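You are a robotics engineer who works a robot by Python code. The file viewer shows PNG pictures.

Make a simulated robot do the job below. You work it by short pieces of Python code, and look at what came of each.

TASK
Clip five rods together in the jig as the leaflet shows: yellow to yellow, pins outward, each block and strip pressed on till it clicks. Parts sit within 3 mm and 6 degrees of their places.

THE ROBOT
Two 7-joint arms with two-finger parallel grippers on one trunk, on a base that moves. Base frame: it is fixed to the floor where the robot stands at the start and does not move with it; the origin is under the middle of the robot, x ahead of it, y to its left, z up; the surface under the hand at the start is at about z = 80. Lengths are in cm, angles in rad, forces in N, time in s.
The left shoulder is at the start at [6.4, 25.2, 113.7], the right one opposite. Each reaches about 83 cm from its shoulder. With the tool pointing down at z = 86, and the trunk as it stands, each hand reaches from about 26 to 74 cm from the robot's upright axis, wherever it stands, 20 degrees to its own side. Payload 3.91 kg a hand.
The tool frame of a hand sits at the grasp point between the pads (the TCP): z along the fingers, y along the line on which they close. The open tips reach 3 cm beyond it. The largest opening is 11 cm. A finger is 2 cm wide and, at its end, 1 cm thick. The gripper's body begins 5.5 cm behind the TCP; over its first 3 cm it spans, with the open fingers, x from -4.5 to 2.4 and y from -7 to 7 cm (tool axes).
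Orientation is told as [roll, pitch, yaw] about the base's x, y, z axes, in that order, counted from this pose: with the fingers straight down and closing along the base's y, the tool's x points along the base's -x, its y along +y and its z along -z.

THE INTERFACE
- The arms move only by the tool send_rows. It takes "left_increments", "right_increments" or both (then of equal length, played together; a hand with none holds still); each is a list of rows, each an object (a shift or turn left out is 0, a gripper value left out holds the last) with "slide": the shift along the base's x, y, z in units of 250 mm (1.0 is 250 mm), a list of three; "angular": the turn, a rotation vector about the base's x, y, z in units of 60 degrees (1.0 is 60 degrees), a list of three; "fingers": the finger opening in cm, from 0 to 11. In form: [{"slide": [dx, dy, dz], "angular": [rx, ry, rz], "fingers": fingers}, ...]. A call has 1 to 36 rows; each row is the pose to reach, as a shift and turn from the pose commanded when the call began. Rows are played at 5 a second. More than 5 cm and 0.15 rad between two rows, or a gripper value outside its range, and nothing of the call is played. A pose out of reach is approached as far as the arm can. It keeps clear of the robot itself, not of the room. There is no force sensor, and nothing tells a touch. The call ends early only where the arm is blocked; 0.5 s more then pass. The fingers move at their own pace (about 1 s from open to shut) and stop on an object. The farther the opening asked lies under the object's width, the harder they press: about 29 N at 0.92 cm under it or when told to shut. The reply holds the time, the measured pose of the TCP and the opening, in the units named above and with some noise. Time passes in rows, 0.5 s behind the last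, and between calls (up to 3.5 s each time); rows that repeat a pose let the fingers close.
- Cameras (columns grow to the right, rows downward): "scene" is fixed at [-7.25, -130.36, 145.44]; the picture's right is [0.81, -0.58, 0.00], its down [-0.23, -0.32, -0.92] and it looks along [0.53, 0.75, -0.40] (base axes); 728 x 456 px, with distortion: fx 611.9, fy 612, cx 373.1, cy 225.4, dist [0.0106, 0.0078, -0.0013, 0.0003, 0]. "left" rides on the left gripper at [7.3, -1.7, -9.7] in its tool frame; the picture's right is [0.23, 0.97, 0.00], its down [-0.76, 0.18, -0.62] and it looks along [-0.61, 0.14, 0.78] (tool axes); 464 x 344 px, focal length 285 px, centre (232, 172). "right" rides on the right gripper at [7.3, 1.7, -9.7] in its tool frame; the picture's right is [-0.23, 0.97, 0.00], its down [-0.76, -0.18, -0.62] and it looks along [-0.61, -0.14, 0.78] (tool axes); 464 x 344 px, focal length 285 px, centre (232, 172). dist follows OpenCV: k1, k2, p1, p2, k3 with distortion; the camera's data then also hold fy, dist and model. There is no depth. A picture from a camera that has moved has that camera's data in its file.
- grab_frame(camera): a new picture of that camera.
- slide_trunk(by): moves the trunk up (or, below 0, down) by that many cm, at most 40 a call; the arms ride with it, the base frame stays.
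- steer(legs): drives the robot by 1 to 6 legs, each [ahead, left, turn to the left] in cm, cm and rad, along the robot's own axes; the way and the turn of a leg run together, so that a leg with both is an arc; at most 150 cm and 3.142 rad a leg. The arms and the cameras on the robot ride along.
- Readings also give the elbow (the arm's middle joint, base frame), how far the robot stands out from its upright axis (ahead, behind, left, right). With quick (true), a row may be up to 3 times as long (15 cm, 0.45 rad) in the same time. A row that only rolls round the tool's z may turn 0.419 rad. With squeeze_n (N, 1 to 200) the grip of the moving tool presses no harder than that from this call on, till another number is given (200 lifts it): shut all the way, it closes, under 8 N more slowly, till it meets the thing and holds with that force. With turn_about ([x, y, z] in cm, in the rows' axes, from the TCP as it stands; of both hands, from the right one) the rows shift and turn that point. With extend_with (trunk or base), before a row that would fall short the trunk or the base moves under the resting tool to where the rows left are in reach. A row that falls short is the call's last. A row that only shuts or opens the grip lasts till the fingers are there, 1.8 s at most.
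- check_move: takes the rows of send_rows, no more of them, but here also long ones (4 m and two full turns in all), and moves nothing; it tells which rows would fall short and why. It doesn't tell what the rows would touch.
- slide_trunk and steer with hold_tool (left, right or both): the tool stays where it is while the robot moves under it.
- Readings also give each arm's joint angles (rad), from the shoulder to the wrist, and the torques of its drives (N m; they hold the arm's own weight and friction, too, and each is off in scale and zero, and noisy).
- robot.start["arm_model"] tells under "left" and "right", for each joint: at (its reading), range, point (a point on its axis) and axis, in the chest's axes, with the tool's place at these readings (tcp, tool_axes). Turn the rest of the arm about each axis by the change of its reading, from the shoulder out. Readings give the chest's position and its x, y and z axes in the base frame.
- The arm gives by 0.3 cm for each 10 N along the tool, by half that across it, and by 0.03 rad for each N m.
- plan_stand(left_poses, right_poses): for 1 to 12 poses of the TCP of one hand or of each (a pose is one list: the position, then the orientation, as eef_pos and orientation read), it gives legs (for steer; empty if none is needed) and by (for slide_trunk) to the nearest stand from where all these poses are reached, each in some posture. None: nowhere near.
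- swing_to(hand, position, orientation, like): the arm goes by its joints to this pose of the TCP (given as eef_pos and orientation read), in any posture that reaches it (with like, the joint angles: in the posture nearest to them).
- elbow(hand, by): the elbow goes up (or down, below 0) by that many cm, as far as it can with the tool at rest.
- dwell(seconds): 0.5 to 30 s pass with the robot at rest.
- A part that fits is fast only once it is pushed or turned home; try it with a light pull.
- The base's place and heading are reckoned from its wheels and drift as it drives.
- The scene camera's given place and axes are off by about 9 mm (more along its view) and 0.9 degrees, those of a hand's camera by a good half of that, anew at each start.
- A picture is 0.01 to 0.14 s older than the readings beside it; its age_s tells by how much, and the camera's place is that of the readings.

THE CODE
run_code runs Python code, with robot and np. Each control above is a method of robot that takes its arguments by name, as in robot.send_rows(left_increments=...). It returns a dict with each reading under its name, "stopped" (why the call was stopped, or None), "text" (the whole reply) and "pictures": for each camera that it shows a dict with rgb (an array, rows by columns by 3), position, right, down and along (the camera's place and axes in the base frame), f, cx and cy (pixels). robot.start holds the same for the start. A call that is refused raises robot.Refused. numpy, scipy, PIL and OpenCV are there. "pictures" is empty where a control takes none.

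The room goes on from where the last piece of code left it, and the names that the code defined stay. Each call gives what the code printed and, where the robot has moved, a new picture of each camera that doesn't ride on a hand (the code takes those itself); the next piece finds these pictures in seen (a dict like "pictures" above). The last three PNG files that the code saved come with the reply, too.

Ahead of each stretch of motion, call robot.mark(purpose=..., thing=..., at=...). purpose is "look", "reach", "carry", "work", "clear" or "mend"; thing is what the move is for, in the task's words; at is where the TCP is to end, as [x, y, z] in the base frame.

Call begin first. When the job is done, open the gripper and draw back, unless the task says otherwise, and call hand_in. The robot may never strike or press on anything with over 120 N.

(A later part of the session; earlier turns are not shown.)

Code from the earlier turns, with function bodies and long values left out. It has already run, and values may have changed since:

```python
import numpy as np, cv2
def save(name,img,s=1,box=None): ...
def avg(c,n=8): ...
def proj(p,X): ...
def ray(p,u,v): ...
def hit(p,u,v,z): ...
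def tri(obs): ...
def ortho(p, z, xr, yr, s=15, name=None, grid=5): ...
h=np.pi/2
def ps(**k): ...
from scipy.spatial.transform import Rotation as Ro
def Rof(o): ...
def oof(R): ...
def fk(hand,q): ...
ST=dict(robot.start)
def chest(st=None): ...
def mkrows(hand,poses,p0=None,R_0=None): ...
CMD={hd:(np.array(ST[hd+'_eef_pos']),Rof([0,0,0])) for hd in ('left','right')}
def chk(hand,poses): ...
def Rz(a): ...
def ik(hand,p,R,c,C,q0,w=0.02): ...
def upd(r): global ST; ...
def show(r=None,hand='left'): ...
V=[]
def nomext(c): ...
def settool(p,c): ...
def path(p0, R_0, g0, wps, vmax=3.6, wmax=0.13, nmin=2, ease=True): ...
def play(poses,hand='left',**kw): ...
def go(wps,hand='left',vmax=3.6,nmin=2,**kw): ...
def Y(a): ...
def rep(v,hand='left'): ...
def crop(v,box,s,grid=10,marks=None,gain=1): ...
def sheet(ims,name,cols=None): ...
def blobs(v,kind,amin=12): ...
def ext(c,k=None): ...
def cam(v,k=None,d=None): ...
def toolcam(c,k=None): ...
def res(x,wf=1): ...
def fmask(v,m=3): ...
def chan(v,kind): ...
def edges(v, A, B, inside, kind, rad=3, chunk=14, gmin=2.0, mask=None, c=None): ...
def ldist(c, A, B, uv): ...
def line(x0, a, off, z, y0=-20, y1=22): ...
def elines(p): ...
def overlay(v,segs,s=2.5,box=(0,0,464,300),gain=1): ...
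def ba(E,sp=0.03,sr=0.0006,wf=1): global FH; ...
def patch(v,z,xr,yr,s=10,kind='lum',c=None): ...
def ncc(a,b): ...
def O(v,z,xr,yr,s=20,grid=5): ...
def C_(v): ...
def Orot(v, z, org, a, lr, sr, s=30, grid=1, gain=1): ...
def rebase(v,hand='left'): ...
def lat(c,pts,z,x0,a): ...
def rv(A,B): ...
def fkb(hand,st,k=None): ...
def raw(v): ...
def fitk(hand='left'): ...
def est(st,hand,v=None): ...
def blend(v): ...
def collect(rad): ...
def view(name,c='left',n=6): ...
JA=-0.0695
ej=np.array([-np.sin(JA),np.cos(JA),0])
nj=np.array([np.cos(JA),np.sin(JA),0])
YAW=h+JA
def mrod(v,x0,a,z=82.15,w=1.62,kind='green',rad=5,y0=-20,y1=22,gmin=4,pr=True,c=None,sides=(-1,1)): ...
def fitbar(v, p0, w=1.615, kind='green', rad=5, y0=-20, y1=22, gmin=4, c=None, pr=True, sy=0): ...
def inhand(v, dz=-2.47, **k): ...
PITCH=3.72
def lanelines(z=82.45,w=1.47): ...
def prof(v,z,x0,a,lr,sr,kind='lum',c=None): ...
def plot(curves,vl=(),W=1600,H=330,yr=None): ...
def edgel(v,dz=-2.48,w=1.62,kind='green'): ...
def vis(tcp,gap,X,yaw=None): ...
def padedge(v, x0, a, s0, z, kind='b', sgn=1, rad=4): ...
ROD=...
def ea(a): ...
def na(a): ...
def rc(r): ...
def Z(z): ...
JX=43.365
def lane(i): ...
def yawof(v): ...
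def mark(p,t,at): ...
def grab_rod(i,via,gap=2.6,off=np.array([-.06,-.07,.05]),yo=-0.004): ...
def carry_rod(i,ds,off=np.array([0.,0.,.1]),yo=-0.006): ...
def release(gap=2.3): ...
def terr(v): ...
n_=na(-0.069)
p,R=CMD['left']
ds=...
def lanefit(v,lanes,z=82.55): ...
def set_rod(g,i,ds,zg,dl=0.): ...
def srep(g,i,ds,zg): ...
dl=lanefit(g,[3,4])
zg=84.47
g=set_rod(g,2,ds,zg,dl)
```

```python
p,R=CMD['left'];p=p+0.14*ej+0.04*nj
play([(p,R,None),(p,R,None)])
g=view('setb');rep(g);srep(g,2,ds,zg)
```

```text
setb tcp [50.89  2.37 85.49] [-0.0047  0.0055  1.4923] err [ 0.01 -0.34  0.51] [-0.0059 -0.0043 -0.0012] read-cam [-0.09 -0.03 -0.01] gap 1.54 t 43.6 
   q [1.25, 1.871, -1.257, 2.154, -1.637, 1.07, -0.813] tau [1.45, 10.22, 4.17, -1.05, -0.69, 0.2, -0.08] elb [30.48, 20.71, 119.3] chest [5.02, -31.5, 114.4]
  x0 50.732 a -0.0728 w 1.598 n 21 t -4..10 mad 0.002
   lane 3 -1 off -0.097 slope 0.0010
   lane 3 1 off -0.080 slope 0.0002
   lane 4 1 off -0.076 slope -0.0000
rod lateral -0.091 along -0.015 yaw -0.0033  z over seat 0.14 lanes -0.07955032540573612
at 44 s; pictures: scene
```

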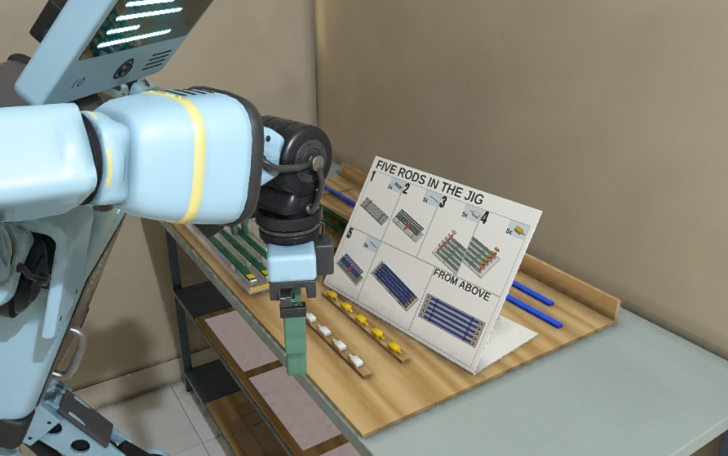

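```python
mark('clear','rod',CMD['left'][0]+Z(2.5))
p,R=CMD['left'];play([(p+Z(0.35)-0.05*ej,R,2.3)])
g=view('rel');rep(g);mrod(g,JX+2*PITCH/np.cos(JA),JA,z=83.05);lanefit(g,[3,4])
def grab_rod(i,gap=2.4,off=np.array([0,-.1,.08]),yo=-0.003):
    r=ROD[i];T=rc(r)-off;R=Y(h+r['a']-0.002-yo);p,Rp=CMD['left']
    mark('reach','rod',rc(r)+Z(84.75))
    go([(p+Z(2.0),Rp,gap),(p+[3,-.3,3.2],Rp,gap),(T+[-3,.2,87.6],R,gap),(T+Z(86.3),R,gap)])
    g=view('pre');rep(g)
    m=mrod(g,r['x0'],r['a']);d=g['tcp']-rc(dict(r,x0=m[0]));p=CMD['left'][0];dz=(g['tcp'][2]-p[2]+.08)/2
    go([([p[0]-d[0],p[1]-d[1],84.75-dz],Rz(m[1]-0.002-yawof(g))@R,gap)],vmax=1.2)
    g=view('at');rep(g)
    if g['tcp'][2]>84.98: print('NOT DOWN');return None
    play([(CMD['left'][0],CMD['left'][1],0.5)])
    gb=view('grip');rep(gb);mrod(gb,gb['tcp'][0]+gb['tcp'][1]*np.tan(r['a']),yawof(gb))
    t=(g['tcp']+gb['tcp'])/2;ds=(t-rc(r))@ea(r['a']);print('hand ahead of rod middle by',round(ds,3))
    return gb,ds,t[2]
def rodz(v,i,dl=0):
    # height of a laid rod from the parallax of its outer edge
    c=C_(v);lc=(c['position']-[JX,0,0])@nj;l0=i*PITCH+dl;sg=1 if l0>lc else -1
    pts=edges(v,*line(JX,JA,l0+sg*.81,83.05,-20,24),[-sg,0,0],'green',rad=4,c=c,mask=fmask(v),gmin=4)
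    if len(pts)<3: return
    l,t=lat(c,pts,83.05,JX,JA);k=np.polyfit(t,l-l0-sg*.81,1)
    print('   rod',i+1,'edge off %.3f slope %.4f  (t %.0f..%.0f, parallax %.2f)'%(np.polyval(k,2.8),k[0],t.min(),t.max(),(l0+sg*.81-lc)/(c['position'][2]-83.05)))
o=grab_rod(3)
if o:
    gb,ds,zg=o
    if 1.4<ST['left_finger_gap']<1.7:
        g=carry_rod(3,ds,off=np.array([0,-.15,.1]),yo=-0.003)
        dl=lanefit(g,[4])
        for i in range(3): rodz(g,i)
        overlay(g,[line(JX,JA,i*PITCH+sg*.73,82.55,-20,27) for i in range(5) for sg in(-1,1)],3).save('a.png')
```

```text
rel tcp [50.94  2.48 85.44] [-0.0055  0.0064  1.4919] err [ 0.06 -0.18  0.11] [-0.0068 -0.005  -0.0016] read-cam [-0.11  0.01 -0.1 ] gap 2.34 t 44.4 
   q [1.25, 1.874, -1.257, 2.155, -1.637, 1.068, -0.815] tau [4.7, 10.94, 7.13, 0.2, -0.12, 0.04, 0.03] elb [30.29, 20.42, 119.21] chest [5.14, -31.47, 114.35]
  x0 50.769 a -0.0733 w 1.612 n 28 t -4..10 mad 0.003
   lane 3 -1 off -0.052 slope -0.0003
   lane 3 1 off -0.028 slope 0.0001
   lane 4 1 off -0.022 slope -0.0000
pre tcp [73.92  1.02 86.31] [-0.003   0.0014  1.5025] err [-0.14  0.12  0.09] [-0.0016 -0.0029 -0.0008] read-cam [-0.04 -0.18  0.06] gap 2.34 t 46.8 
   q [1.475, 1.21, -1.0, 1.162, -1.759, 1.524, -1.237] tau [13.86, 9.86, 7.47, 1.64, -0.18, -0.09, 0.03] elb [44.56, 10.26, 107.46] chest [5.05, -31.31, 114.25]
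  x0 73.979 a -0.0699 w 1.613 n 26 t -5..11 mad 0.003
at tcp [74.09  0.68 84.59] [-0.0056  0.0014  1.5026] err [-0.08 -0.01 -0.07] [-0.0018 -0.0055  0.0029] read-cam [-0.   -0.17  0.12] gap 2.34 t 47.9 
   q [1.452, 1.189, -1.007, 1.14, -1.765, 1.487, -1.241] tau [14.17, 9.48, 7.44, 1.37, -0.16, -0.04, 0.0] elb [44.66, 9.69, 106.41] chest [5.04, -31.31, 114.25]
grip tcp [74.11  0.69 84.61] [-0.0052  0.0009  1.4928] err [-0.06  0.   -0.05] [-0.0012 -0.0051 -0.0069] read-cam [-0.02 -0.18  0.09] gap 1.53 t 48.5 
   q [1.452, 1.189, -1.007, 1.14, -1.765, 1.487, -1.25] tau [14.55, 9.89, 7.5, 1.57, -0.15, 0.01, 0.03] elb [44.66, 9.69, 106.41] chest [5.04, -31.31, 114.25]
  x0 74.084 a -0.0744 w 1.615 n 21 t -6..8 mad 0.002
hand ahead of rod middle by -0.117
hov tcp [54.69  2.05 87.19] [-0.0044  0.0059  1.5014] err [ 0.01 -0.03  0.29] [-0.0062 -0.004  -0.0009] read-cam [-0.1  -0.04 -0.08] gap 1.53 t 50.8 
   q [1.271, 1.799, -1.164, 2.042, -1.583, 1.18, -0.86] tau [5.5, 11.13, 7.98, 0.43, -0.1, 0.01, 0.05] elb [31.94, 20.2, 117.64] chest [5.07, -31.46, 114.4]
   -1 [-6.1 -5.3 -4.4 -3.4 -2.3  3.8  5.9] [-0.767 -0.77  -0.773 -0.77  -0.775 -0.785 -0.796]
   1 [-5.7 -4.8 -3.9 -2.8] [0.832 0.822 0.817 0.807]
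off lane: lateral -0.003 along 0.116 yaw 0.0021
rod 1 seen at (np.float64(43.13617961328856), np.float64(-0.07071924906484821), np.float64(1.6024285774344713))
   lane 4 -1 off -0.118 slope -0.0012
   lane 4 1 off -0.121 slope -0.0004
   rod 1 edge off -0.217 slope 0.0015  (t 1..13, parallax -1.02)
   rod 2 edge off -0.217 slope 0.0000  (t -1..8, parallax -0.74)
   rod 3 edge off -0.187 slope 0.0015  (t -2..3, parallax -0.46)
at 51 s; pictures: scene, a.png
```

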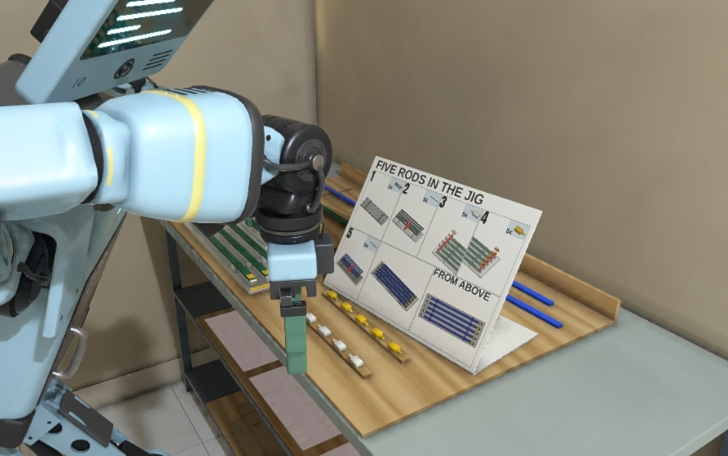

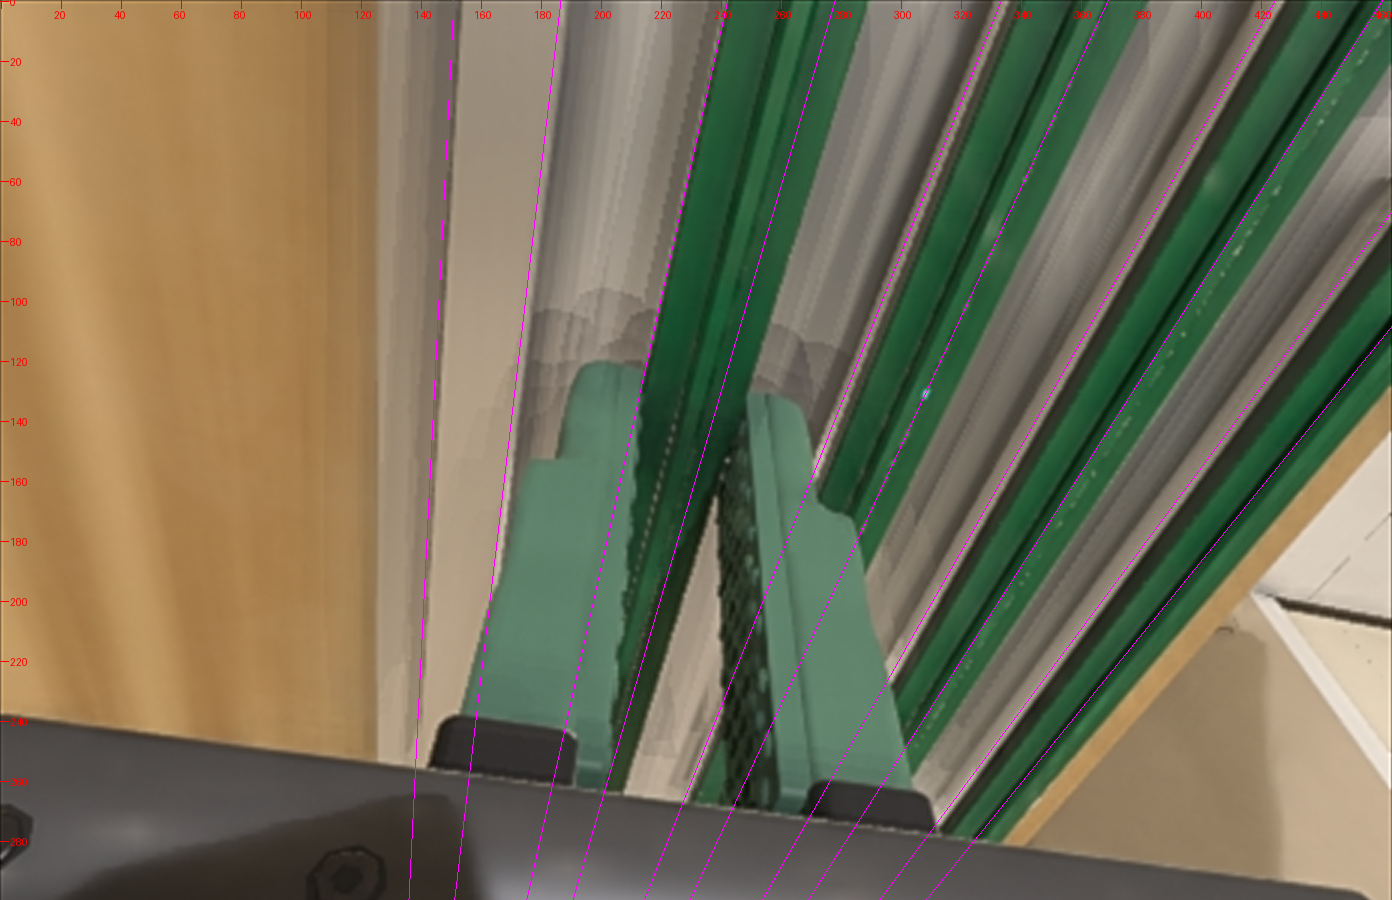

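```python
def tilt(v): 
    z=v['R'][:,2];return np.array([z[1],-z[0]])   # small turns about x, y
def set_rod(g,i,ds,zg,dl,gb):
    zin=g['tcp'][2]-(zg-82.15)
    x0,a,_=mrod(g,g['tcp'][0]+g['tcp'][1]*np.tan(JA),yawof(g)+.004,z=zin)
    pc=np.array([x0-np.tan(a)*g['tcp'][1],g['tcp'][1],0]);dlat=(pc-lane(i))@nj-dl;dal=(g['tcp']-lane(i))@ej-ds
    dt=(tilt(gb)-tilt(g))*.7
    print('correct lateral %.3f along %.3f yaw %.4f'%(-dlat,-dal,JA-a),dt)
    p,R=CMD['left'];dz=g['tcp'][2]-p[2];dz=(dz+.1)/2
    p=p-dal*ej-dlat*nj;R=Ro.from_rotvec([dt[0],0,JA-a]).as_matrix()@R
    zt=zg+0.88
    go([([p[0],p[1],zt+.8-dz],R,None),([p[0],p[1],zt-0.12-dz],R,None)],vmax=0.9)
    g=view('set');rep(g);srep(g,i,ds,zg);print('tilt vs grip',(tilt(g)-tilt(gb)).round(4))
    return g
g=set_rod(g,3,ds,zg,dl,gb)
```

```text
x0 54.582 a -0.0683 w 1.587 n 20 t -4..9 mad 0.003
correct lateral -0.147 along -0.116 yaw -0.0012 [ 0.00344989 -0.00080256]
set tcp [54.58  1.81 85.76] [-0.0023  0.002   1.4978] err [ 0.05 -0.16  0.59] [-0.0057 -0.0021 -0.0033] read-cam [ 0.04  0.03 -0.15] gap 1.53 t 51.8 
   q [1.25, 1.777, -1.18, 2.037, -1.613, 1.154, -0.843] tau [2.96, 8.94, 5.32, 0.11, -0.09, 0.04, 0.0] elb [32.78, 20.01, 117.19] chest [5.03, -31.46, 114.42]
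  x0 54.469 a -0.0728 w 1.588 n 20 t -5..9 mad 0.003
   lane 4 -1 off -0.077 slope 0.0029
   lane 4 1 off -0.069 slope 0.0004
rod lateral -0.082 along -0.127 yaw -0.0033  z over seat 0.28 lanes -0.07296408590364269
tilt vs grip [-0.001  0.003]
at 52 s; pictures: scene
```

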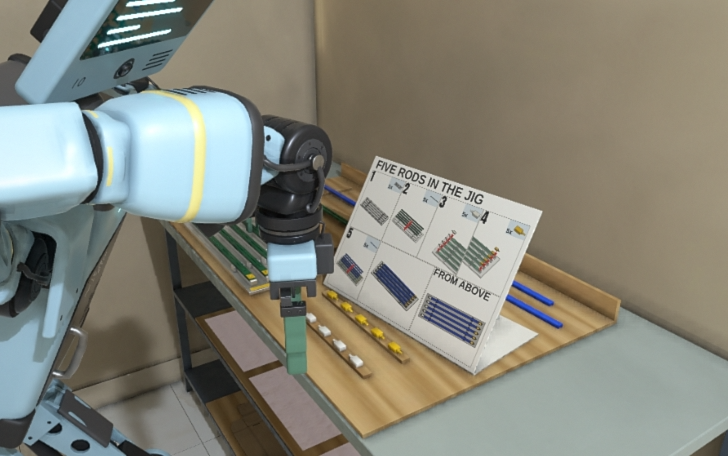

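```python
p,R=CMD['left'];p=p+0.13*ej;R=Rz(0.0045)@R
play([(p+Z(.35),R,None),(p+Z(.35),R,None),(p+Z(.0),R,None)])
g=view('setb');rep(g);srep(g,3,ds,zg);print('tilt vs grip',(tilt(g)-tilt(gb)).round(4));edgel(g)
```

```text
setb tcp [54.47  1.8  85.65] [-0.0031  0.0029  1.4975] err [-0.07 -0.31  0.48] [-0.0065 -0.0029 -0.0081] read-cam [ 0.15  0.08 -0.04] gap 1.53 t 52.6 
   q [1.248, 1.778, -1.18, 2.037, -1.611, 1.15, -0.845] tau [2.68, 11.04, 4.42, -0.41, -0.38, 0.3, -0.06] elb [32.78, 20.01, 117.19] chest [4.85, -31.5, 114.25]
  x0 54.359 a -0.0734 w 1.589 n 20 t -5..8 mad 0.002
rod lateral -0.193 along -0.149 yaw -0.0039  z over seat 0.17 lanes None
tilt vs grip [-0.0018  0.0023]
   -1 [-6.1 -5.3 -4.4 -3.4 -2.3  3.8  5.9] [-0.785 -0.783 -0.787 -0.787 -0.784 -0.786 -0.791]
   1 [-5.7 -4.8 -3.9 -2.8] [0.813 0.81  0.806 0.8  ]
at 53 s; pictures: scene
```

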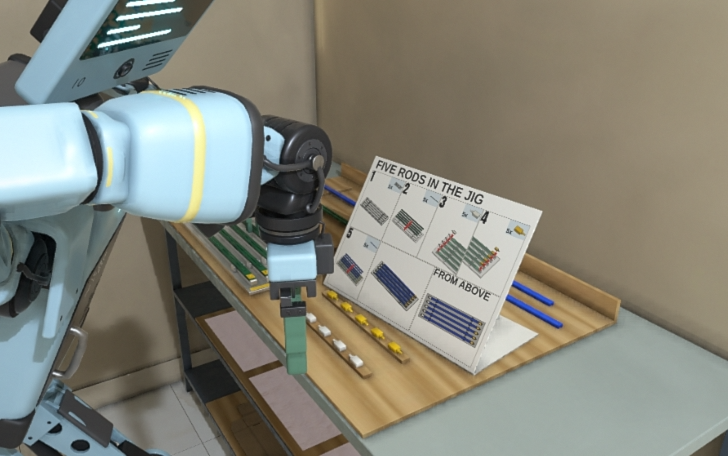

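```python
vs=[v for v in V if v['cam']=='left' and v['name'] not in('start','low1b')]
cs=np.array([v['st']['chest position'] for v in vs]);cm=cs.mean(0);print(cm,cs.std(0))
rows=[]
for v in vs:
    st=v['st'];p1,_=fkb('left',st);st2=dict(st);st2['chest position']=cm;p2,_=fkb('left',st2)
    m=(v['tcp0']+st['left_eef_pos'])/2;rows.append(np.r_[m-p1,m-p2])
    print(v['name'].ljust(6),st['time_s'],st['chest position'],np.round(Ro.from_matrix(chest(st)[1]).as_euler('xyz'),4),st['robot x, y, heading'],(m-p1).round(2),(m-p2).round(2))
rows=np.array(rows);print(rows.mean(0).round(3),rows.std(0).round(3))
```

```text
[  5.02176471 -31.43294118 114.42352941] [0.07330318 0.06428473 0.12805978]
stand  6.8 [4.86, -31.37, 114.51] [ 0.0002  0.4685 -0.5008] [1.2, -28.68, -0.498] [0.06 0.08 0.03] [-0.1   0.14  0.12]
way1   8.7 [5.06, -31.4, 114.43] [-0.      0.4703 -0.5009] [1.2, -28.69, -0.498] [-0.08 -0.12  0.03] [-0.04 -0.08  0.04]
way2   10.9 [5.05, -31.41, 114.43] [ 0.      0.4704 -0.5009] [1.2, -28.69, -0.498] [ 0.04 -0.02  0.02] [ 0.07 -0.    0.02]
pre1   12.9 [5.05, -31.4, 114.43] [-0.      0.4703 -0.5009] [1.2, -28.69, -0.498] [ 0.06 -0.05  0.04] [ 0.09 -0.02  0.05]
low1   14.3 [5.04, -31.4, 114.44] [ 0.      0.4702 -0.5009] [1.2, -28.69, -0.498] [-0.07 -0.07 -0.11] [-0.05 -0.04 -0.09]
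at1    15.5 [4.86, -31.41, 114.37] [ 0.0011  0.4692 -0.5003] [1.2, -28.69, -0.498] [-0.05  0.02  0.1 ] [-0.21  0.04  0.04]
grip1  16.1 [4.9, -31.43, 114.36] [ 0.0011  0.4697 -0.5006] [1.21, -28.69, -0.498] [ 0.1  -0.07  0.15] [-0.02 -0.07  0.09]
mend1  17.9 [5.0, -31.53, 114.47] [-0.      0.4703 -0.5009] [1.2, -28.69, -0.498] [0.08 0.   0.03] [ 0.06 -0.1   0.07]
at1    18.9 [5.0, -31.53, 114.47] [-0.      0.4703 -0.5009] [1.2, -28.69, -0.498] [0.04 0.1  0.04] [0.02 0.01 0.09]
grip1  19.7 [5.0, -31.53, 114.47] [-0.      0.4703 -0.5009] [1.2, -28.69, -0.498] [0.01 0.07 0.04] [-0.01 -0.03  0.08]
hov1   22.0 [5.08, -31.42, 114.35] [ 0.      0.4715 -0.5009] [1.2, -28.69, -0.498] [-0.1  -0.02  0.08] [-0.04 -0.01  0.01]
set1   22.9 [5.03, -31.39, 114.27] [ 0.0003  0.4708 -0.5005] [1.2, -28.68, -0.498] [ 0.01 -0.05  0.06] [ 0.02 -0.   -0.1 ]
set1b  23.4 [5.08, -31.42, 114.25] [ 0.0003  0.4715 -0.5008] [1.2, -28.69, -0.498] [-0.01 -0.09  0.11] [ 0.04 -0.08 -0.06]
rel1   24.1 [5.09, -31.41, 114.26] [ 0.0001  0.4715 -0.5009] [1.21, -28.69, -0.498] [ 0.02 -0.14  0.14] [ 0.09 -0.12 -0.02]
up1    25.7 [5.09, -31.41, 114.29] [ 0.      0.4711 -0.5009] [1.2, -28.69, -0.498] [-0.15 -0.03  0.04] [-0.08 -0.01 -0.1 ]
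at     27.9 [5.15, -31.38, 114.42] [ 0.      0.4707 -0.5009] [1.2, -28.69, -0.498] [-0.14 -0.08  0.11] [-0.01 -0.03  0.11]
grip   28.8 [5.15, -31.37, 114.42] [-0.      0.4706 -0.5009] [1.2, -28.69, -0.498] [-0.17 -0.11  0.12] [-0.04 -0.04  0.11]
hov    31.0 [4.99, -31.43, 114.63] [-0.      0.4658 -0.5009] [1.2, -28.69, -0.498] [-0.02 -0.01  0.16] [-0.05 -0.    0.37]
set    31.9 [4.95, -31.47, 114.64] [ 0.0006  0.4655 -0.5007] [1.2, -28.69, -0.498] [ 0.03 -0.04  0.12] [-0.04 -0.07  0.34]
setb   32.5 [4.98, -31.44, 114.63] [ 0.0002  0.4658 -0.5008] [1.2, -28.68, -0.498] [-0.06 -0.07  0.06] [-0.1  -0.08  0.26]
pre3   35.7 [5.0, -31.43, 114.63] [-0.      0.4659 -0.5009] [1.2, -28.69, -0.498] [ 0.04 -0.02  0.06] [ 0.02 -0.02  0.27]
pre3b  37.8 [4.99, -31.43, 114.63] [ 0.      0.4659 -0.5009] [1.2, -28.69, -0.498] [-0.07 -0.07  0.13] [-0.11 -0.07  0.34]
at     39.1 [5.0, -31.43, 114.63] [ 0.      0.4659 -0.5009] [1.2, -28.69, -0.498] [-0.01 -0.    0.16] [-0.03  0.    0.36]
grip   39.6 [4.99, -31.43, 114.63] [ 0.      0.4659 -0.5009] [1.2, -28.69, -0.498] [-0.06 -0.08  0.06] [-0.09 -0.08  0.27]
hov    41.9 [5.08, -31.55, 114.38] [ 0.      0.471  -0.5009] [1.2, -28.69, -0.498] [-0.1   0.07 -0.02] [-0.04 -0.05 -0.06]
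set    43.1 [5.03, -31.58, 114.39] [ 0.0006  0.4707 -0.5006] [1.2, -28.69, -0.498] [-0.01 -0.06 -0.02] [-0.   -0.2  -0.05]
setb   43.6 [5.02, -31.5, 114.4] [ 0.0012  0.4707 -0.5004] [1.2, -28.69, -0.498] [-0.03 -0.1  -0.03] [-0.03 -0.17 -0.05]
rel    44.4 [5.14, -31.47, 114.35] [ 0.0001  0.4711 -0.5008] [1.2, -28.69, -0.498] [-0.15 -0.04 -0.02] [-0.03 -0.07 -0.09]
pre    46.8 [5.05, -31.31, 114.25] [ 0.      0.4698 -0.5009] [1.2, -28.69, -0.498] [-0.02 -0.25  0.19] [ 0.   -0.13  0.02]
at     47.9 [5.04, -31.31, 114.25] [ 0.      0.4697 -0.5009] [1.2, -28.69, -0.498] [-0.02 -0.21  0.23] [-0.   -0.09  0.05]
grip   48.5 [5.04, -31.31, 114.25] [ 0.      0.4697 -0.5009] [1.2, -28.69, -0.498] [ 0.02 -0.19  0.28] [ 0.04 -0.06  0.1 ]
hov    50.8 [5.07, -31.46, 114.4] [-0.      0.4712 -0.5009] [1.2, -28.69, -0.498] [-0.05 -0.05  0.03] [ 0.   -0.08  0.  ]
set    51.8 [5.03, -31.46, 114.42] [ 0.0003  0.4706 -0.5006] [1.2, -28.69, -0.498] [ 0.   -0.01 -0.06] [ 0.01 -0.04 -0.06]
setb   52.6 [4.85, -31.5, 114.25] [ 0.0007  0.4708 -0.5007] [1.2, -28.69, -0.498] [0.2  0.08 0.13] [ 0.02  0.01 -0.04]
[-0.019 -0.048  0.073 -0.019 -0.048  0.073] [0.077 0.079 0.08  0.061 0.062 0.14 ]
at 53 s; pictures: none, as the robot has not moved
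```

```python
def ceul(st): return Ro.from_matrix(chest(st)[1]).as_euler('xyz')
STAND={'id':1,'ref':None}
for v in vs: v['stand']=1
def fitchest(sid):
    vs=[v for v in V if v['cam']=='left' and v.get('stand')==sid]
    Eu=np.array([ceul(v['st']) for v in vs]);e0=np.median(Eu,0)
    A=np.c_[np.ones(len(vs)),(Eu-e0)[:,:2]]
    # three witnesses of the chest's place: its reading, the camera, the TCP reading
    Yy=[]
    for v in vs:
        st=v['st'];p1,_=fkb('left',st);c=np.array(st['chest position'])
        Yy.append(c+((v['tcp0']-p1)+(st['left_eef_pos']-p1))/3)
    lam=np.diag([0,1e-3,5e-4]);k=np.linalg.lstsq(np.r_[A,lam],np.r_[Yy,lam@STAND.get('k0',np.zeros((3,3)))],rcond=None)[0]
    STAND[sid]=(e0,k);return k,(np.array(Yy)-A@k).std(0)
def est(st,hand,v=None,sid=None):
    sid=sid or (v.get('stand') if v else STAND['id'])
    st2=dict(st);w=0.1
    if sid in STAND:
        e0,k=STAND[sid];st2['chest position']=np.r_[1,(ceul(st)-e0)[:2]]@k
    else: w=0.3
    p,R=fkb(hand,st2);dp=np.array(st[hand+'_eef_pos'])-p;dr=rv(Rof(st[hand+'_orientation']),R)
    if v is None: return p+w*dp,Ro.from_rotvec(.4*dr).as_matrix()@R
    return p+w*(dp+v['tcp0']-p),Ro.from_rotvec(.3*(dr+rv(v['R0'],R))).as_matrix()@R
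def view(name,c='left',n=6):
    p=avg(c,n);p['name']=name;p['cam']=c;p['stand']=STAND['id']
    if c!='scene':
        settool(p,c);p['gap']=ST[c+'_finger_gap'];p['st']=dict(ST);blend(p);p['cmd']=CMD[c]
    V.append(p);return p
print(fitchest(1))
for v in vs:
    old=v['tcp'].copy();blend(v)
    s_=''
    if v['name'] in('hov1','set1','set1b','rel1','hov','set','setb','rel','up1'):
        c=C_(v);o=[]
        for i in range(5):
            lc=(c['position']-[JX,0,0])@nj;l0=i*PITCH
            if l0>lc+1 and l0<lc+7:
                pts=edges(v,*line(JX,JA,l0+.73,82.55,-12,18),[-1,0,0],'lum',rad=6,c=c,gmin=3)
                if len(pts)>2: l,t=lat(c,pts,82.55,JX,JA);k=np.polyfit(t,l-l0-.73,1);o.append((i,round(float(np.polyval(k,2.8)),2),round(float(k[0]),4)))
        s_=str(o)
    print(v['name'].ljust(6),v['tcp'].round(2),(v['tcp']-old).round(2),'s %.2f'%((v['tcp']-[JX,0,0])@ej),'err',(v['tcp']-v['cmd'][0]).round(2) if 'cmd' in v else '',tilt(v).round(4),s_)
```

```text
(array([[  5.03132942, -31.4635816 , 114.4290672 ],
       [-61.21348601, -23.70228075, -39.16458127],
       [ 14.1707654 ,  -3.26207892, -60.70937952]]), array([0.04003055, 0.0487333 , 0.0462489 ]))
stand  [ 43.83   2.63 107.85] [ 0.1  -0.09  0.01] s 2.66 err  [-0.0013  0.0005] 
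way1   [ 55.05   0.38 105.75] [-0.01 -0.03 -0.01] s 1.19 err  [ 0.0034 -0.0012] 
way2   [ 61.19  -0.14 101.86] [-0.02 -0.04 -0.01] s 1.10 err  [0.0036 0.0013] 
pre1   [64.58 -0.08 96.92] [-0.02 -0.04 -0.01] s 1.39 err  [-0.0011  0.0028] 
low1   [64.57  1.4  87.74] [ 0.01 -0.04  0.02] s 2.87 err  [0.003  0.0001] 
at1    [64.65  0.94 85.27] [ 0.08 -0.06  0.05] s 2.42 err [ 0.04 -0.07  0.77] [-0.0028 -0.0205] 
grip1  [64.74  0.93 85.34] [ 0.03 -0.03  0.02] s 2.42 err [ 0.13 -0.08  0.84] [-0.0007 -0.0118] 
mend1  [63.55  0.98 86.13] [ 0.01  0.05 -0.04] s 2.38 err [-0.05 -0.11  0.13] [ 0.0001 -0.0033] 
at1    [63.67  1.1  84.59] [ 0.02  0.03 -0.04] s 2.50 err [-0.06 -0.03  0.04] [ 0.0008 -0.0031] 
grip1  [63.69  1.12 84.59] [ 0.02  0.04 -0.04] s 2.53 err [-0.04 -0.01  0.04] [ 0.0014 -0.0035] 
hov1   [43.45  2.75 87.16] [-0.01 -0.03 -0.01] s 2.75 err [-0.08 -0.03  0.14] [ 0.0008 -0.0032] [(1, -0.03, 0.0006), (2, -0.02, 0.0)]
set1   [43.57  2.68 85.76] [-0.01 -0.06  0.09] s 2.69 err [-0.04 -0.05  0.41] [-0.0037 -0.0017] [(1, -0.01, 0.0005), (2, 0.01, -0.0001)]
set1b  [43.58  2.8  85.59] [-0.04 -0.03  0.06] s 2.81 err [-0.05 -0.15  0.24] [ 0.0037 -0.001 ] [(1, -0.03, -0.0013), (2, -0.01, -0.0015)]
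rel1   [43.62  2.82 85.43] [-0.04 -0.02  0.05] s 2.83 err [-0.01 -0.05  0.08] [-0.003   0.0034] [(1, -0.09, -0.0016), (2, -0.06, -0.0012)]
up1    [47.65  3.83 96.29] [-0.01 -0.04  0.07] s 4.12 err [ 0.15 -0.17  0.29] [-0.0054 -0.001 ] [(2, -0.05, -0.0003), (3, -0.04, -0.0018)]
at     [67.    0.83 84.76] [-0.06 -0.05 -0.03] s 2.47 err [-0.12 -0.28  0.18] [ 0.0008 -0.0021] 
grip   [67.01  0.86 84.77] [-0.06 -0.05 -0.03] s 2.50 err [-0.1  -0.25  0.19] [ 0.0014 -0.0026] 
hov    [47.2   2.33 86.96] [-0.01 -0.01  0.03] s 2.59 err [-0.07 -0.14  0.06] [-0.0029 -0.0048] [(2, -0.05, -0.0004), (3, -0.03, -0.0002)]
set    [47.21  2.46 85.89] [-0.02  0.01  0.02] s 2.72 err [-0.07 -0.14  0.38] [ 0.0053 -0.0046] [(2, -0.08, 0.001), (3, -0.07, 0.0006)]
setb   [47.12  2.4  85.7 ] [-0.01  0.    0.04] s 2.66 err [-0.15 -0.02  0.19] [-0.0018 -0.0028] [(2, -0.16, 0.0), (3, -0.16, -0.0001)]
pre3   [70.8   0.72 86.01] [-0.03 -0.01  0.04] s 2.62 err [ 0.2  -0.03  0.01] [-0.0036 -0.0016] 
pre3b  [70.21  0.55 86.1 ] [-0.   -0.    0.03] s 2.41 err [-0.12 -0.07  0.2 ] [-0.0037 -0.0034] 
at     [70.17  0.55 84.46] [-0.02 -0.01  0.03] s 2.41 err [-0.19 -0.07 -0.04] [-0.0022 -0.0028] 
grip   [70.2   0.63 84.55] [-0.01  0.    0.04] s 2.49 err [-0.16  0.01  0.05] [-0.0023 -0.0036] 
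hov    [51.09  2.34 87.27] [-0.01  0.05  0.01] s 2.88 err [ 0.05 -0.14  0.32] [-0.0019 -0.003 ] [(3, -0.1, -0.0006), (4, -0.09, -0.0003)]
set    [50.85  2.43 85.49] [-0.02  0.09  0.  ] s 2.94 err [ 0.02 -0.15  0.51] [-0.0045 -0.0061] [(3, -0.11, 0.0007), (4, -0.1, 0.0008)]
setb   [50.86  2.4  85.46] [-0.04  0.03 -0.02] s 2.91 err [-0.02 -0.31  0.49] [-0.0059 -0.0043] [(3, -0.12, 0.0003), (4, -0.13, -0.0)]
rel    [50.88  2.49 85.47] [-0.05  0.01  0.03] s 3.00 err [ 0.01 -0.17  0.14] [-0.0068 -0.005 ] [(3, -0.08, -0.0002), (4, -0.06, -0.0001)]
pre    [73.9   0.95 86.44] [-0.02 -0.07  0.13] s 3.07 err [-0.15  0.05  0.22] [-0.0016 -0.0029] 
at     [74.08  0.6  84.72] [-0.01 -0.08  0.13] s 2.74 err [-0.09 -0.09  0.06] [-0.0018 -0.0055] 
grip   [74.09  0.61 84.73] [-0.02 -0.08  0.12] s 2.74 err [-0.08 -0.08  0.07] [-0.0013 -0.0051] 
hov    [54.68  2.05 87.16] [-0.01  0.01 -0.02] s 2.83 err [-0.01 -0.03  0.26] [-0.0062 -0.004 ] [(4, -0.14, -0.0004)]
set    [54.57  1.8  85.76] [-0.01 -0.01 -0.  ] s 2.58 err [ 0.04 -0.17  0.59] [-0.0022 -0.0021] [(4, -0.08, 0.0004)]
setb   [54.55  1.8  85.73] [ 0.08 -0.    0.08] s 2.57 err [ 0.01 -0.31  0.56] [-0.0031 -0.0029] [(4, -0.11, 0.0004)]
at 53 s; pictures: none, as the robot has not moved
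```

```python
JS=2.81;ZR=83.12
mark('clear','rod',CMD['left'][0]+Z(2.5))
p,R=CMD['left'];play([(p+Z(0.35)-0.05*ej,R,2.3)])
g=view('rel');mrod(g,JX+3*PITCH/np.cos(JA)-.1,JA,z=ZR);lanefit(g,[4])
o=grab_rod(4)
if o:
    gb,ds,zg=o
    crop(V[-3],(0,0,464,300),2.5,gain=1.3).save('b.png')
    if 1.4<ST['left_finger_gap']<1.7:
        g=carry_rod(4,ds,off=np.array([0,-.1,.2]),yo=-0.003)
        for i in range(4): rodz(g,i,-.1)
        print(mrod(g,JX+3*PITCH/np.cos(JA)-.1,JA,z=ZR))
        overlay(g,[line(JX,JA,i*PITCH+sg*.73,82.55,-20,27) for i in range(5) for sg in(-1,1)],3).save('a.png')
```

```text
x0 54.372 a -0.0730 w 1.608 n 29 t -4..10 mad 0.003
   lane 4 -1 off -0.171 slope -0.0026
   lane 4 1 off -0.155 slope -0.0003
pre tcp [77.87  0.42 86.32] [-0.0025 -0.0003  1.4977] err [-0.06 -0.23  0.1 ] [ 0.0002 -0.0026 -0.0046] read-cam [-0.02  0.01  0.01] gap 2.34 t 55.8 
   q [1.581, 1.047, -0.998, 0.871, -1.85, 1.55, -1.382] tau [16.1, 7.87, 5.96, 2.29, -0.18, -0.1, 0.06] elb [47.47, 5.25, 106.93] chest [5.04, -31.51, 114.47]
  x0 77.894 a -0.0720 w 1.636 n 26 t -6..11 mad 0.003
at tcp [77.9   0.72 84.68] [-0.0034 -0.0018  1.4994] err [-0.1  -0.06  0.02] [ 0.0016 -0.0035 -0.002 ] read-cam [ 0.04 -0.05  0.01] gap 2.34 t 56.9 
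   q [1.557, 1.035, -1.002, 0.841, -1.848, 1.515, -1.396] tau [16.21, 7.34, 5.95, 2.02, -0.09, -0.06, 0.02] elb [47.21, 5.21, 106.32] chest [5.04, -31.5, 114.47]
grip tcp [77.9   0.72 84.68] [-0.0034 -0.0018  1.4994] err [-0.1  -0.07  0.02] [ 0.0015 -0.0035 -0.002 ] read-cam [ 0.04 -0.06  0.  ] gap 1.57 t 57.4 
   q [1.557, 1.035, -1.002, 0.841, -1.848, 1.515, -1.396] tau [16.62, 7.81, 6.05, 2.09, -0.12, 0.0, -0.01] elb [47.21, 5.21, 106.32] chest [5.04, -31.5, 114.47]
  x0 77.848 a -0.0712 w 1.633 n 21 t -6..8 mad 0.001
hand ahead of rod middle by 0.165
hov tcp [58.23  1.93 86.96] [-0.0042  0.0052  1.4995] err [-0.19 -0.11  0.16] [-0.0055 -0.0038 -0.0028] read-cam [-0.01  0.05  0.04] gap 1.57 t 59.5 
   q [1.208, 1.707, -1.061, 1.909, -1.578, 1.232, -0.911] tau [6.73, 12.94, 8.04, -0.06, -0.03, -0.06, -0.04] elb [34.45, 19.23, 116.31] chest [5.03, -31.49, 114.47]
   -1 [-6.1 -5.3 -4.4 -3.4 -2.3  3.8  5.9  8.4] [-0.799 -0.8   -0.801 -0.798 -0.796 -0.79  -0.794 -0.795]
   1 [-5.7 -4.8 -3.9 -2.8] [0.816 0.809 0.805 0.799]
off lane: lateral -0.185 along -0.018 yaw 0.0002
rod 1 seen at (np.float64(43.13449863368127), np.float64(-0.07107501878569955), np.float64(1.579623240110504))
   rod 1 edge off -0.107 slope 0.0019  (t 5..13, parallax -1.31)
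   rod 2 edge off -0.138 slope 0.0005  (t 1..13, parallax -1.03)
   rod 3 edge off -0.113 slope 0.0028  (t -4..8, parallax -0.74)
   rod 4 edge off -0.067 slope 0.0030  (t -4..3, parallax -0.46)
  x0 54.402 a -0.0709 w 1.605 n 23 t -5..2 mad 0.003
(np.float64(54.40186918417903), np.float64(-0.07090871708845672), np.float64(1.6053572510711047))
at 60 s; pictures: scene, b.png, a.png
```

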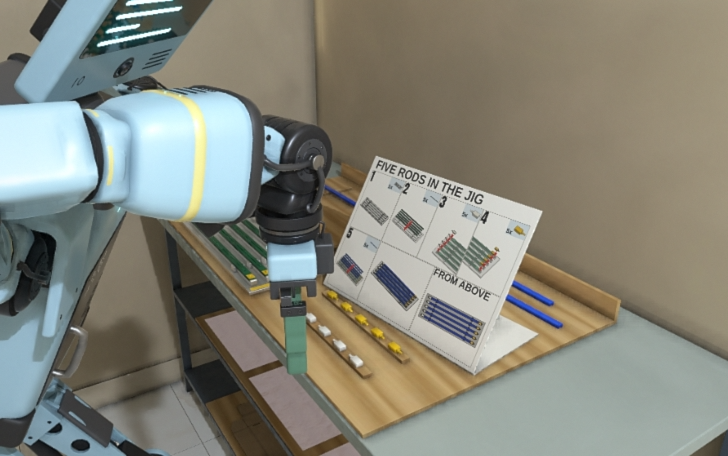

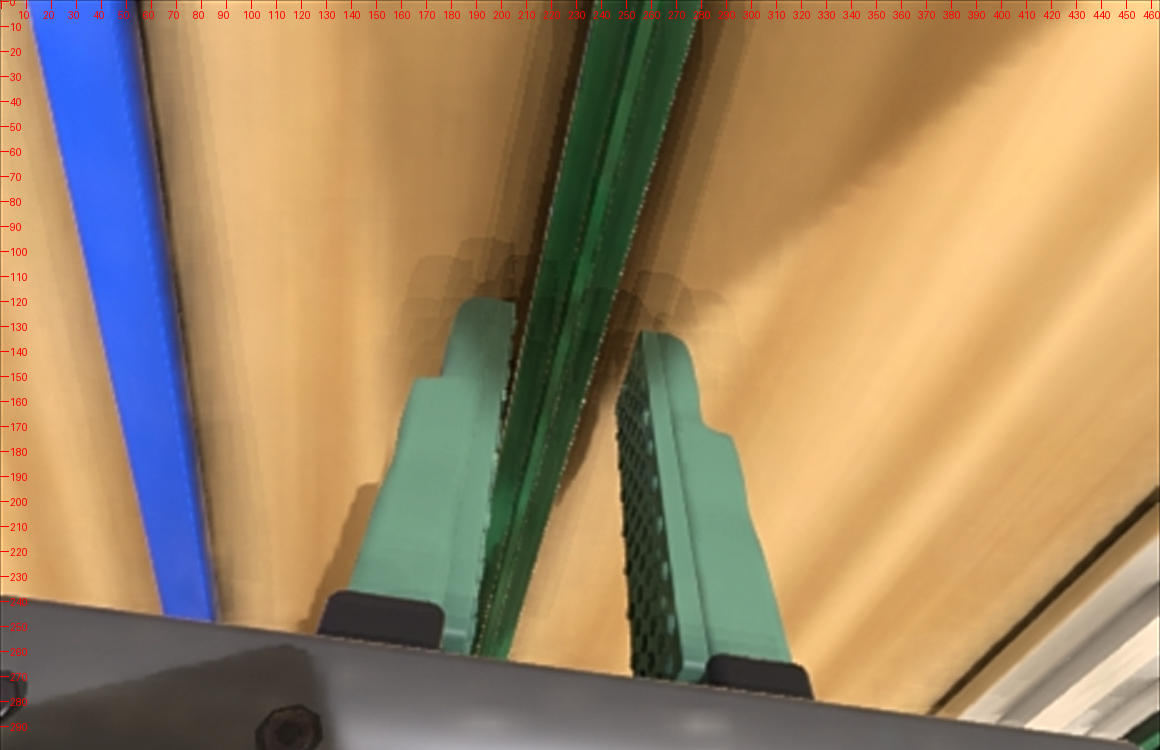

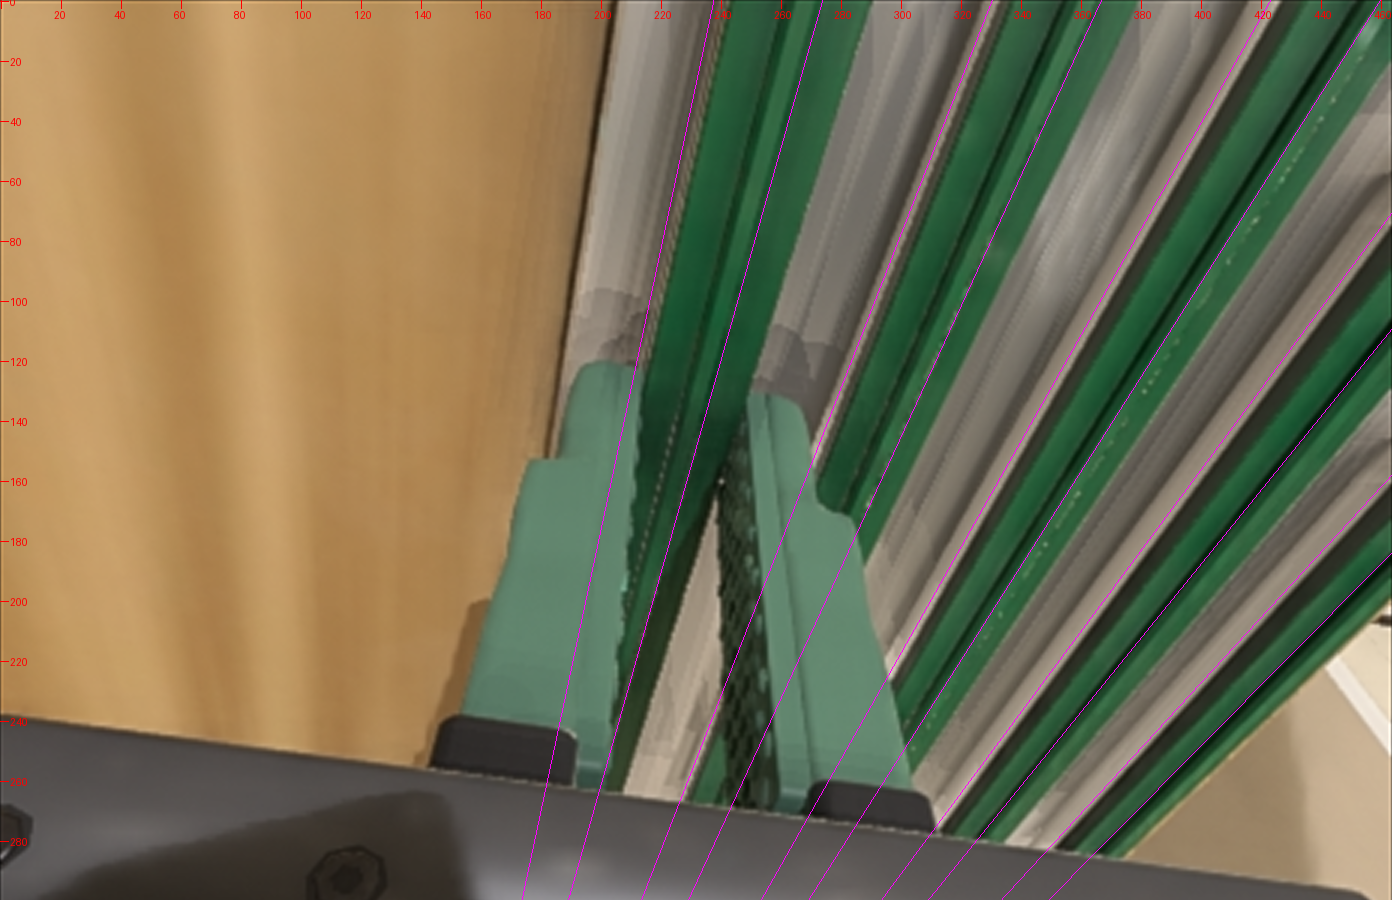

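```python
g=set_rod(g,4,ds,zg+0.0,-0.135,gb)
print('over grip height',g['tcp'][2]-zg);print(mrod(g,54.4,JA,z=ZR))
```

```text
x0 58.101 a -0.0728 w 1.612 n 21 t -4..10 mad 0.003
correct lateral 0.038 along 0.018 yaw 0.0033 [0.0049123 0.0002095]
set tcp [58.34  1.84 85.66] [-0.0022 -0.0027  1.4998] err [-0.12 -0.21  0.35] [-0.0024 -0.0024 -0.0058] read-cam [-0.07 -0.02 -0.04] gap 1.57 t 60.7 
   q [1.192, 1.684, -1.072, 1.894, -1.602, 1.216, -0.902] tau [6.08, 12.91, 6.92, 0.02, -0.23, 0.19, -0.02] elb [35.08, 18.86, 115.26] chest [5.02, -31.53, 114.48]
  x0 58.207 a -0.0722 w 1.611 n 21 t -4..10 mad 0.003
rod lateral -0.074 along -0.104 yaw -0.0027  z over seat 0.10 lanes None
tilt vs grip [0.001  0.0011]
over grip height 0.9834693931909584
  x0 54.355 a -0.0715 w 1.608 n 25 t -5..3 mad 0.004
(np.float64(54.35495897175155), np.float64(-0.0715283408334152), np.float64(1.6084715068545647))
at 61 s; pictures: scene
```

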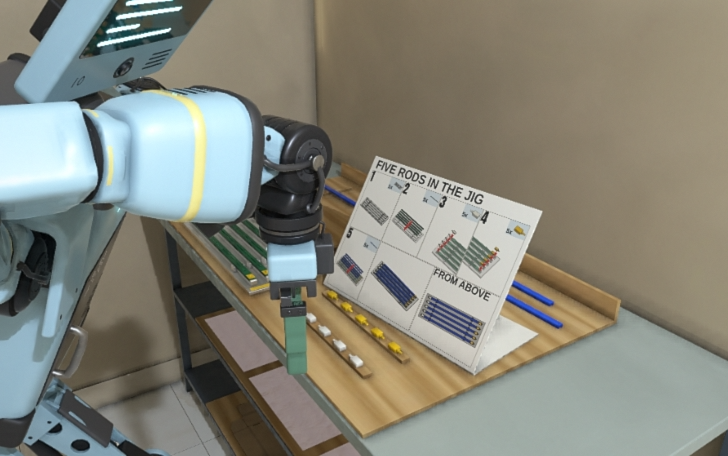

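```python
mark('clear','rod',CMD['left'][0]+Z(2.5))
p,R=CMD['left'];play([(p+Z(0.25),R,2.3)])
mark('reach','white block',[45,-36,85])
R=Y(YAW+.002);p=CMD['left'][0]
go([(p+Z(2.5),R,2.3),([55,-6,92],R,3.2),([48,-30,96],R,3.4),([46.5,-38,96],R,3.4)],vmax=4.2)
w1=view('wb_a');rep(w1)
crop(w1,(0,0,464,300),3).save('a.png')
Orot(w1,ZR,(JX,0),JA,(-5,19),(-44,-8),36).save('b.png')
```

```text
wb_a tcp [ 46.5  -38.06  96.1 ] [0.     0.0016 1.5012] err [ 0.   -0.06  0.1 ] [-0.0016  0.0001 -0.0021] read-cam [-0.02 -0.1  -0.06] gap 3.38 t 64.6 
   q [1.874, 0.644, -1.323, 2.012, -1.63, 1.758, 0.206] tau [17.37, 0.41, 8.61, 1.05, -0.19, -0.07, 0.0] elb [51.58, -8.07, 109.24] chest [4.98, -31.34, 114.38]
at 65 s; pictures: scene, a.png, b.png
```

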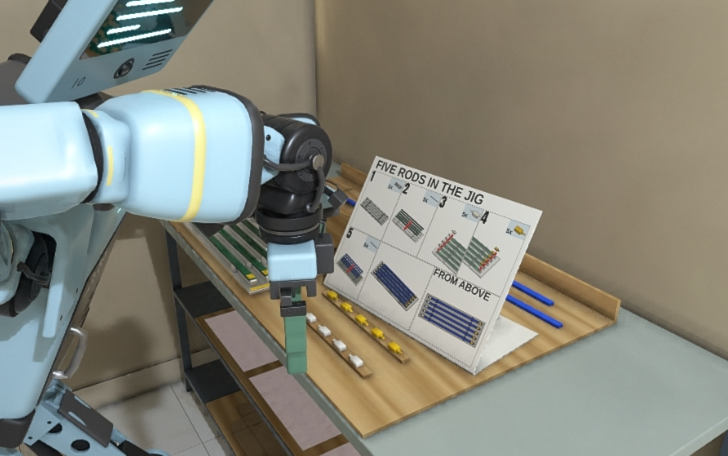

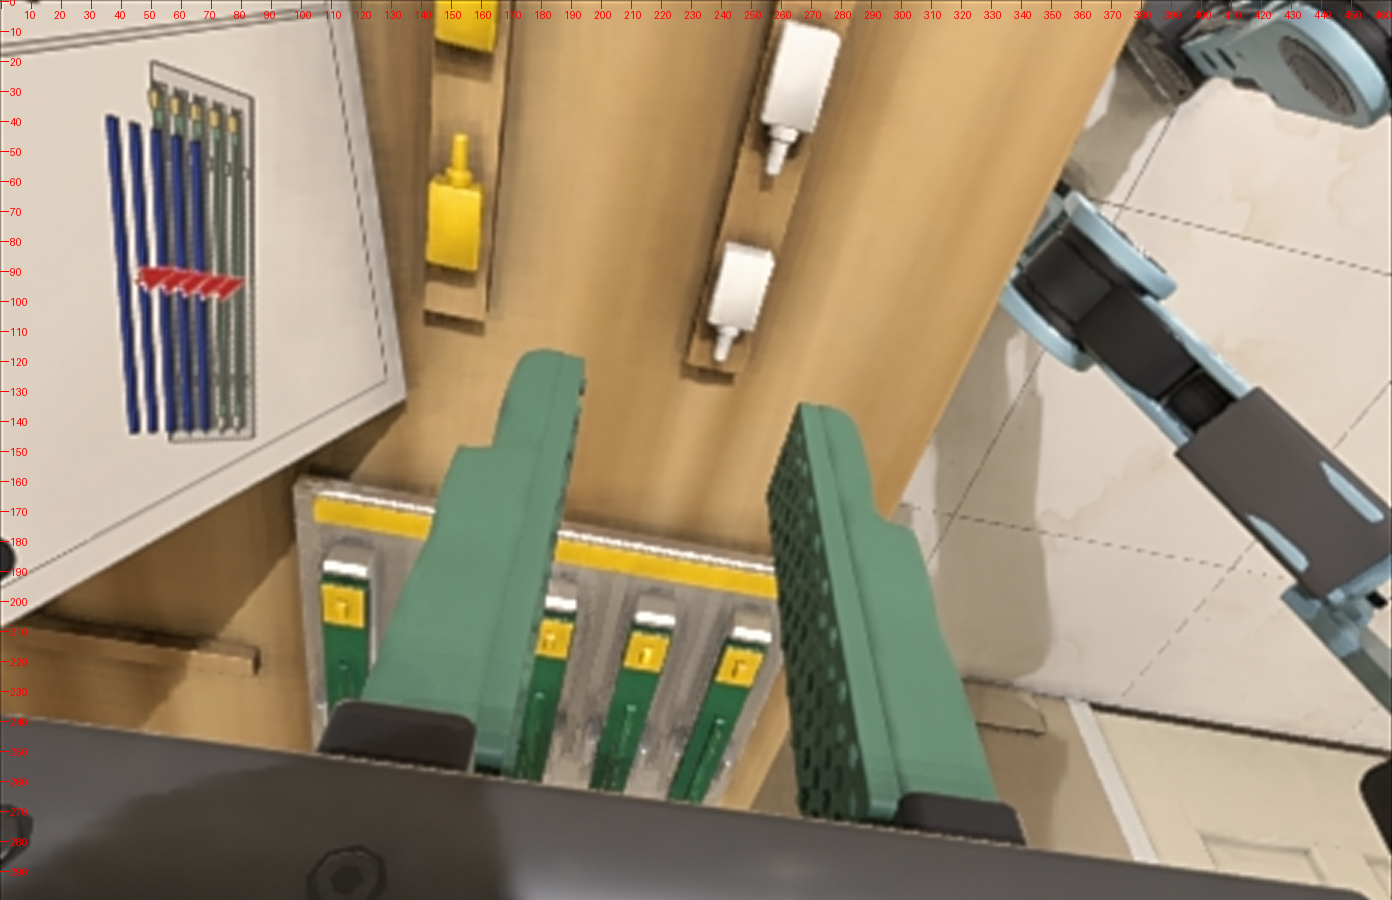

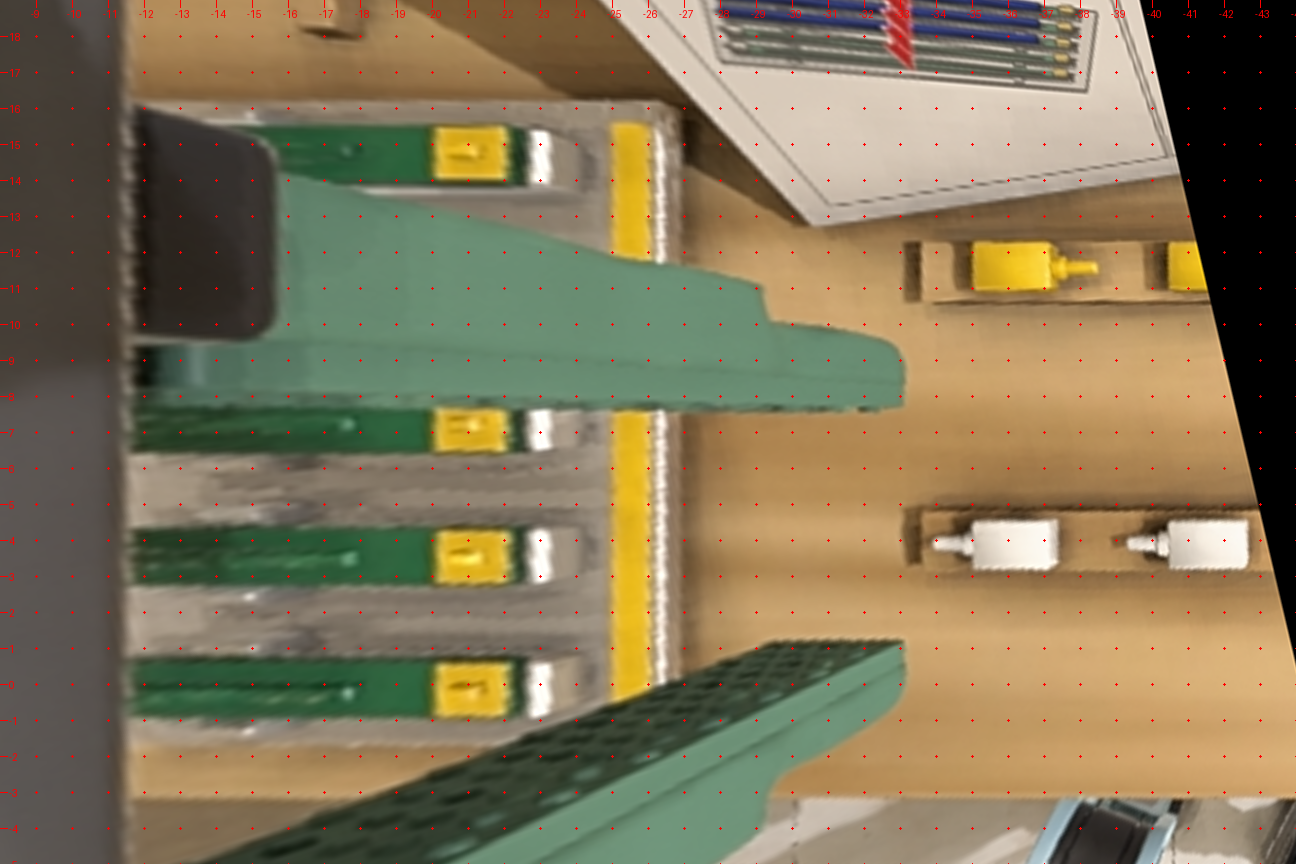

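```python
R=Y(YAW+.002)
go([([44.7,-36.0,88],R,2.8)])
w2=view('wb_b');rep(w2)
crop(w2,(100,0,350,280),4).save('a.png')
sheet([Orot(w1,82.6,(JX,0),JA,(1,7),(-40,-32),90,grid=.5),Orot(w2,82.6,(JX,0),JA,(1,7),(-40,-32),90,grid=.5)],'b.png')
```

```text
wb_b tcp [ 44.65 -36.07  87.93] [-0.0002  0.0016  1.5011] err [-0.05 -0.07 -0.07] [-0.0016 -0.0001 -0.0022] read-cam [ 0.01 -0.02 -0.11] gap 2.86 t 65.9 
   q [1.719, 0.7, -1.412, 2.096, -1.81, 1.646, 0.227] tau [16.32, 1.06, 7.69, 2.24, -0.22, -0.09, 0.03] elb [50.73, -5.87, 105.23] chest [4.99, -31.34, 114.38]
at 66 s; pictures: scene, a.png, b.png
```

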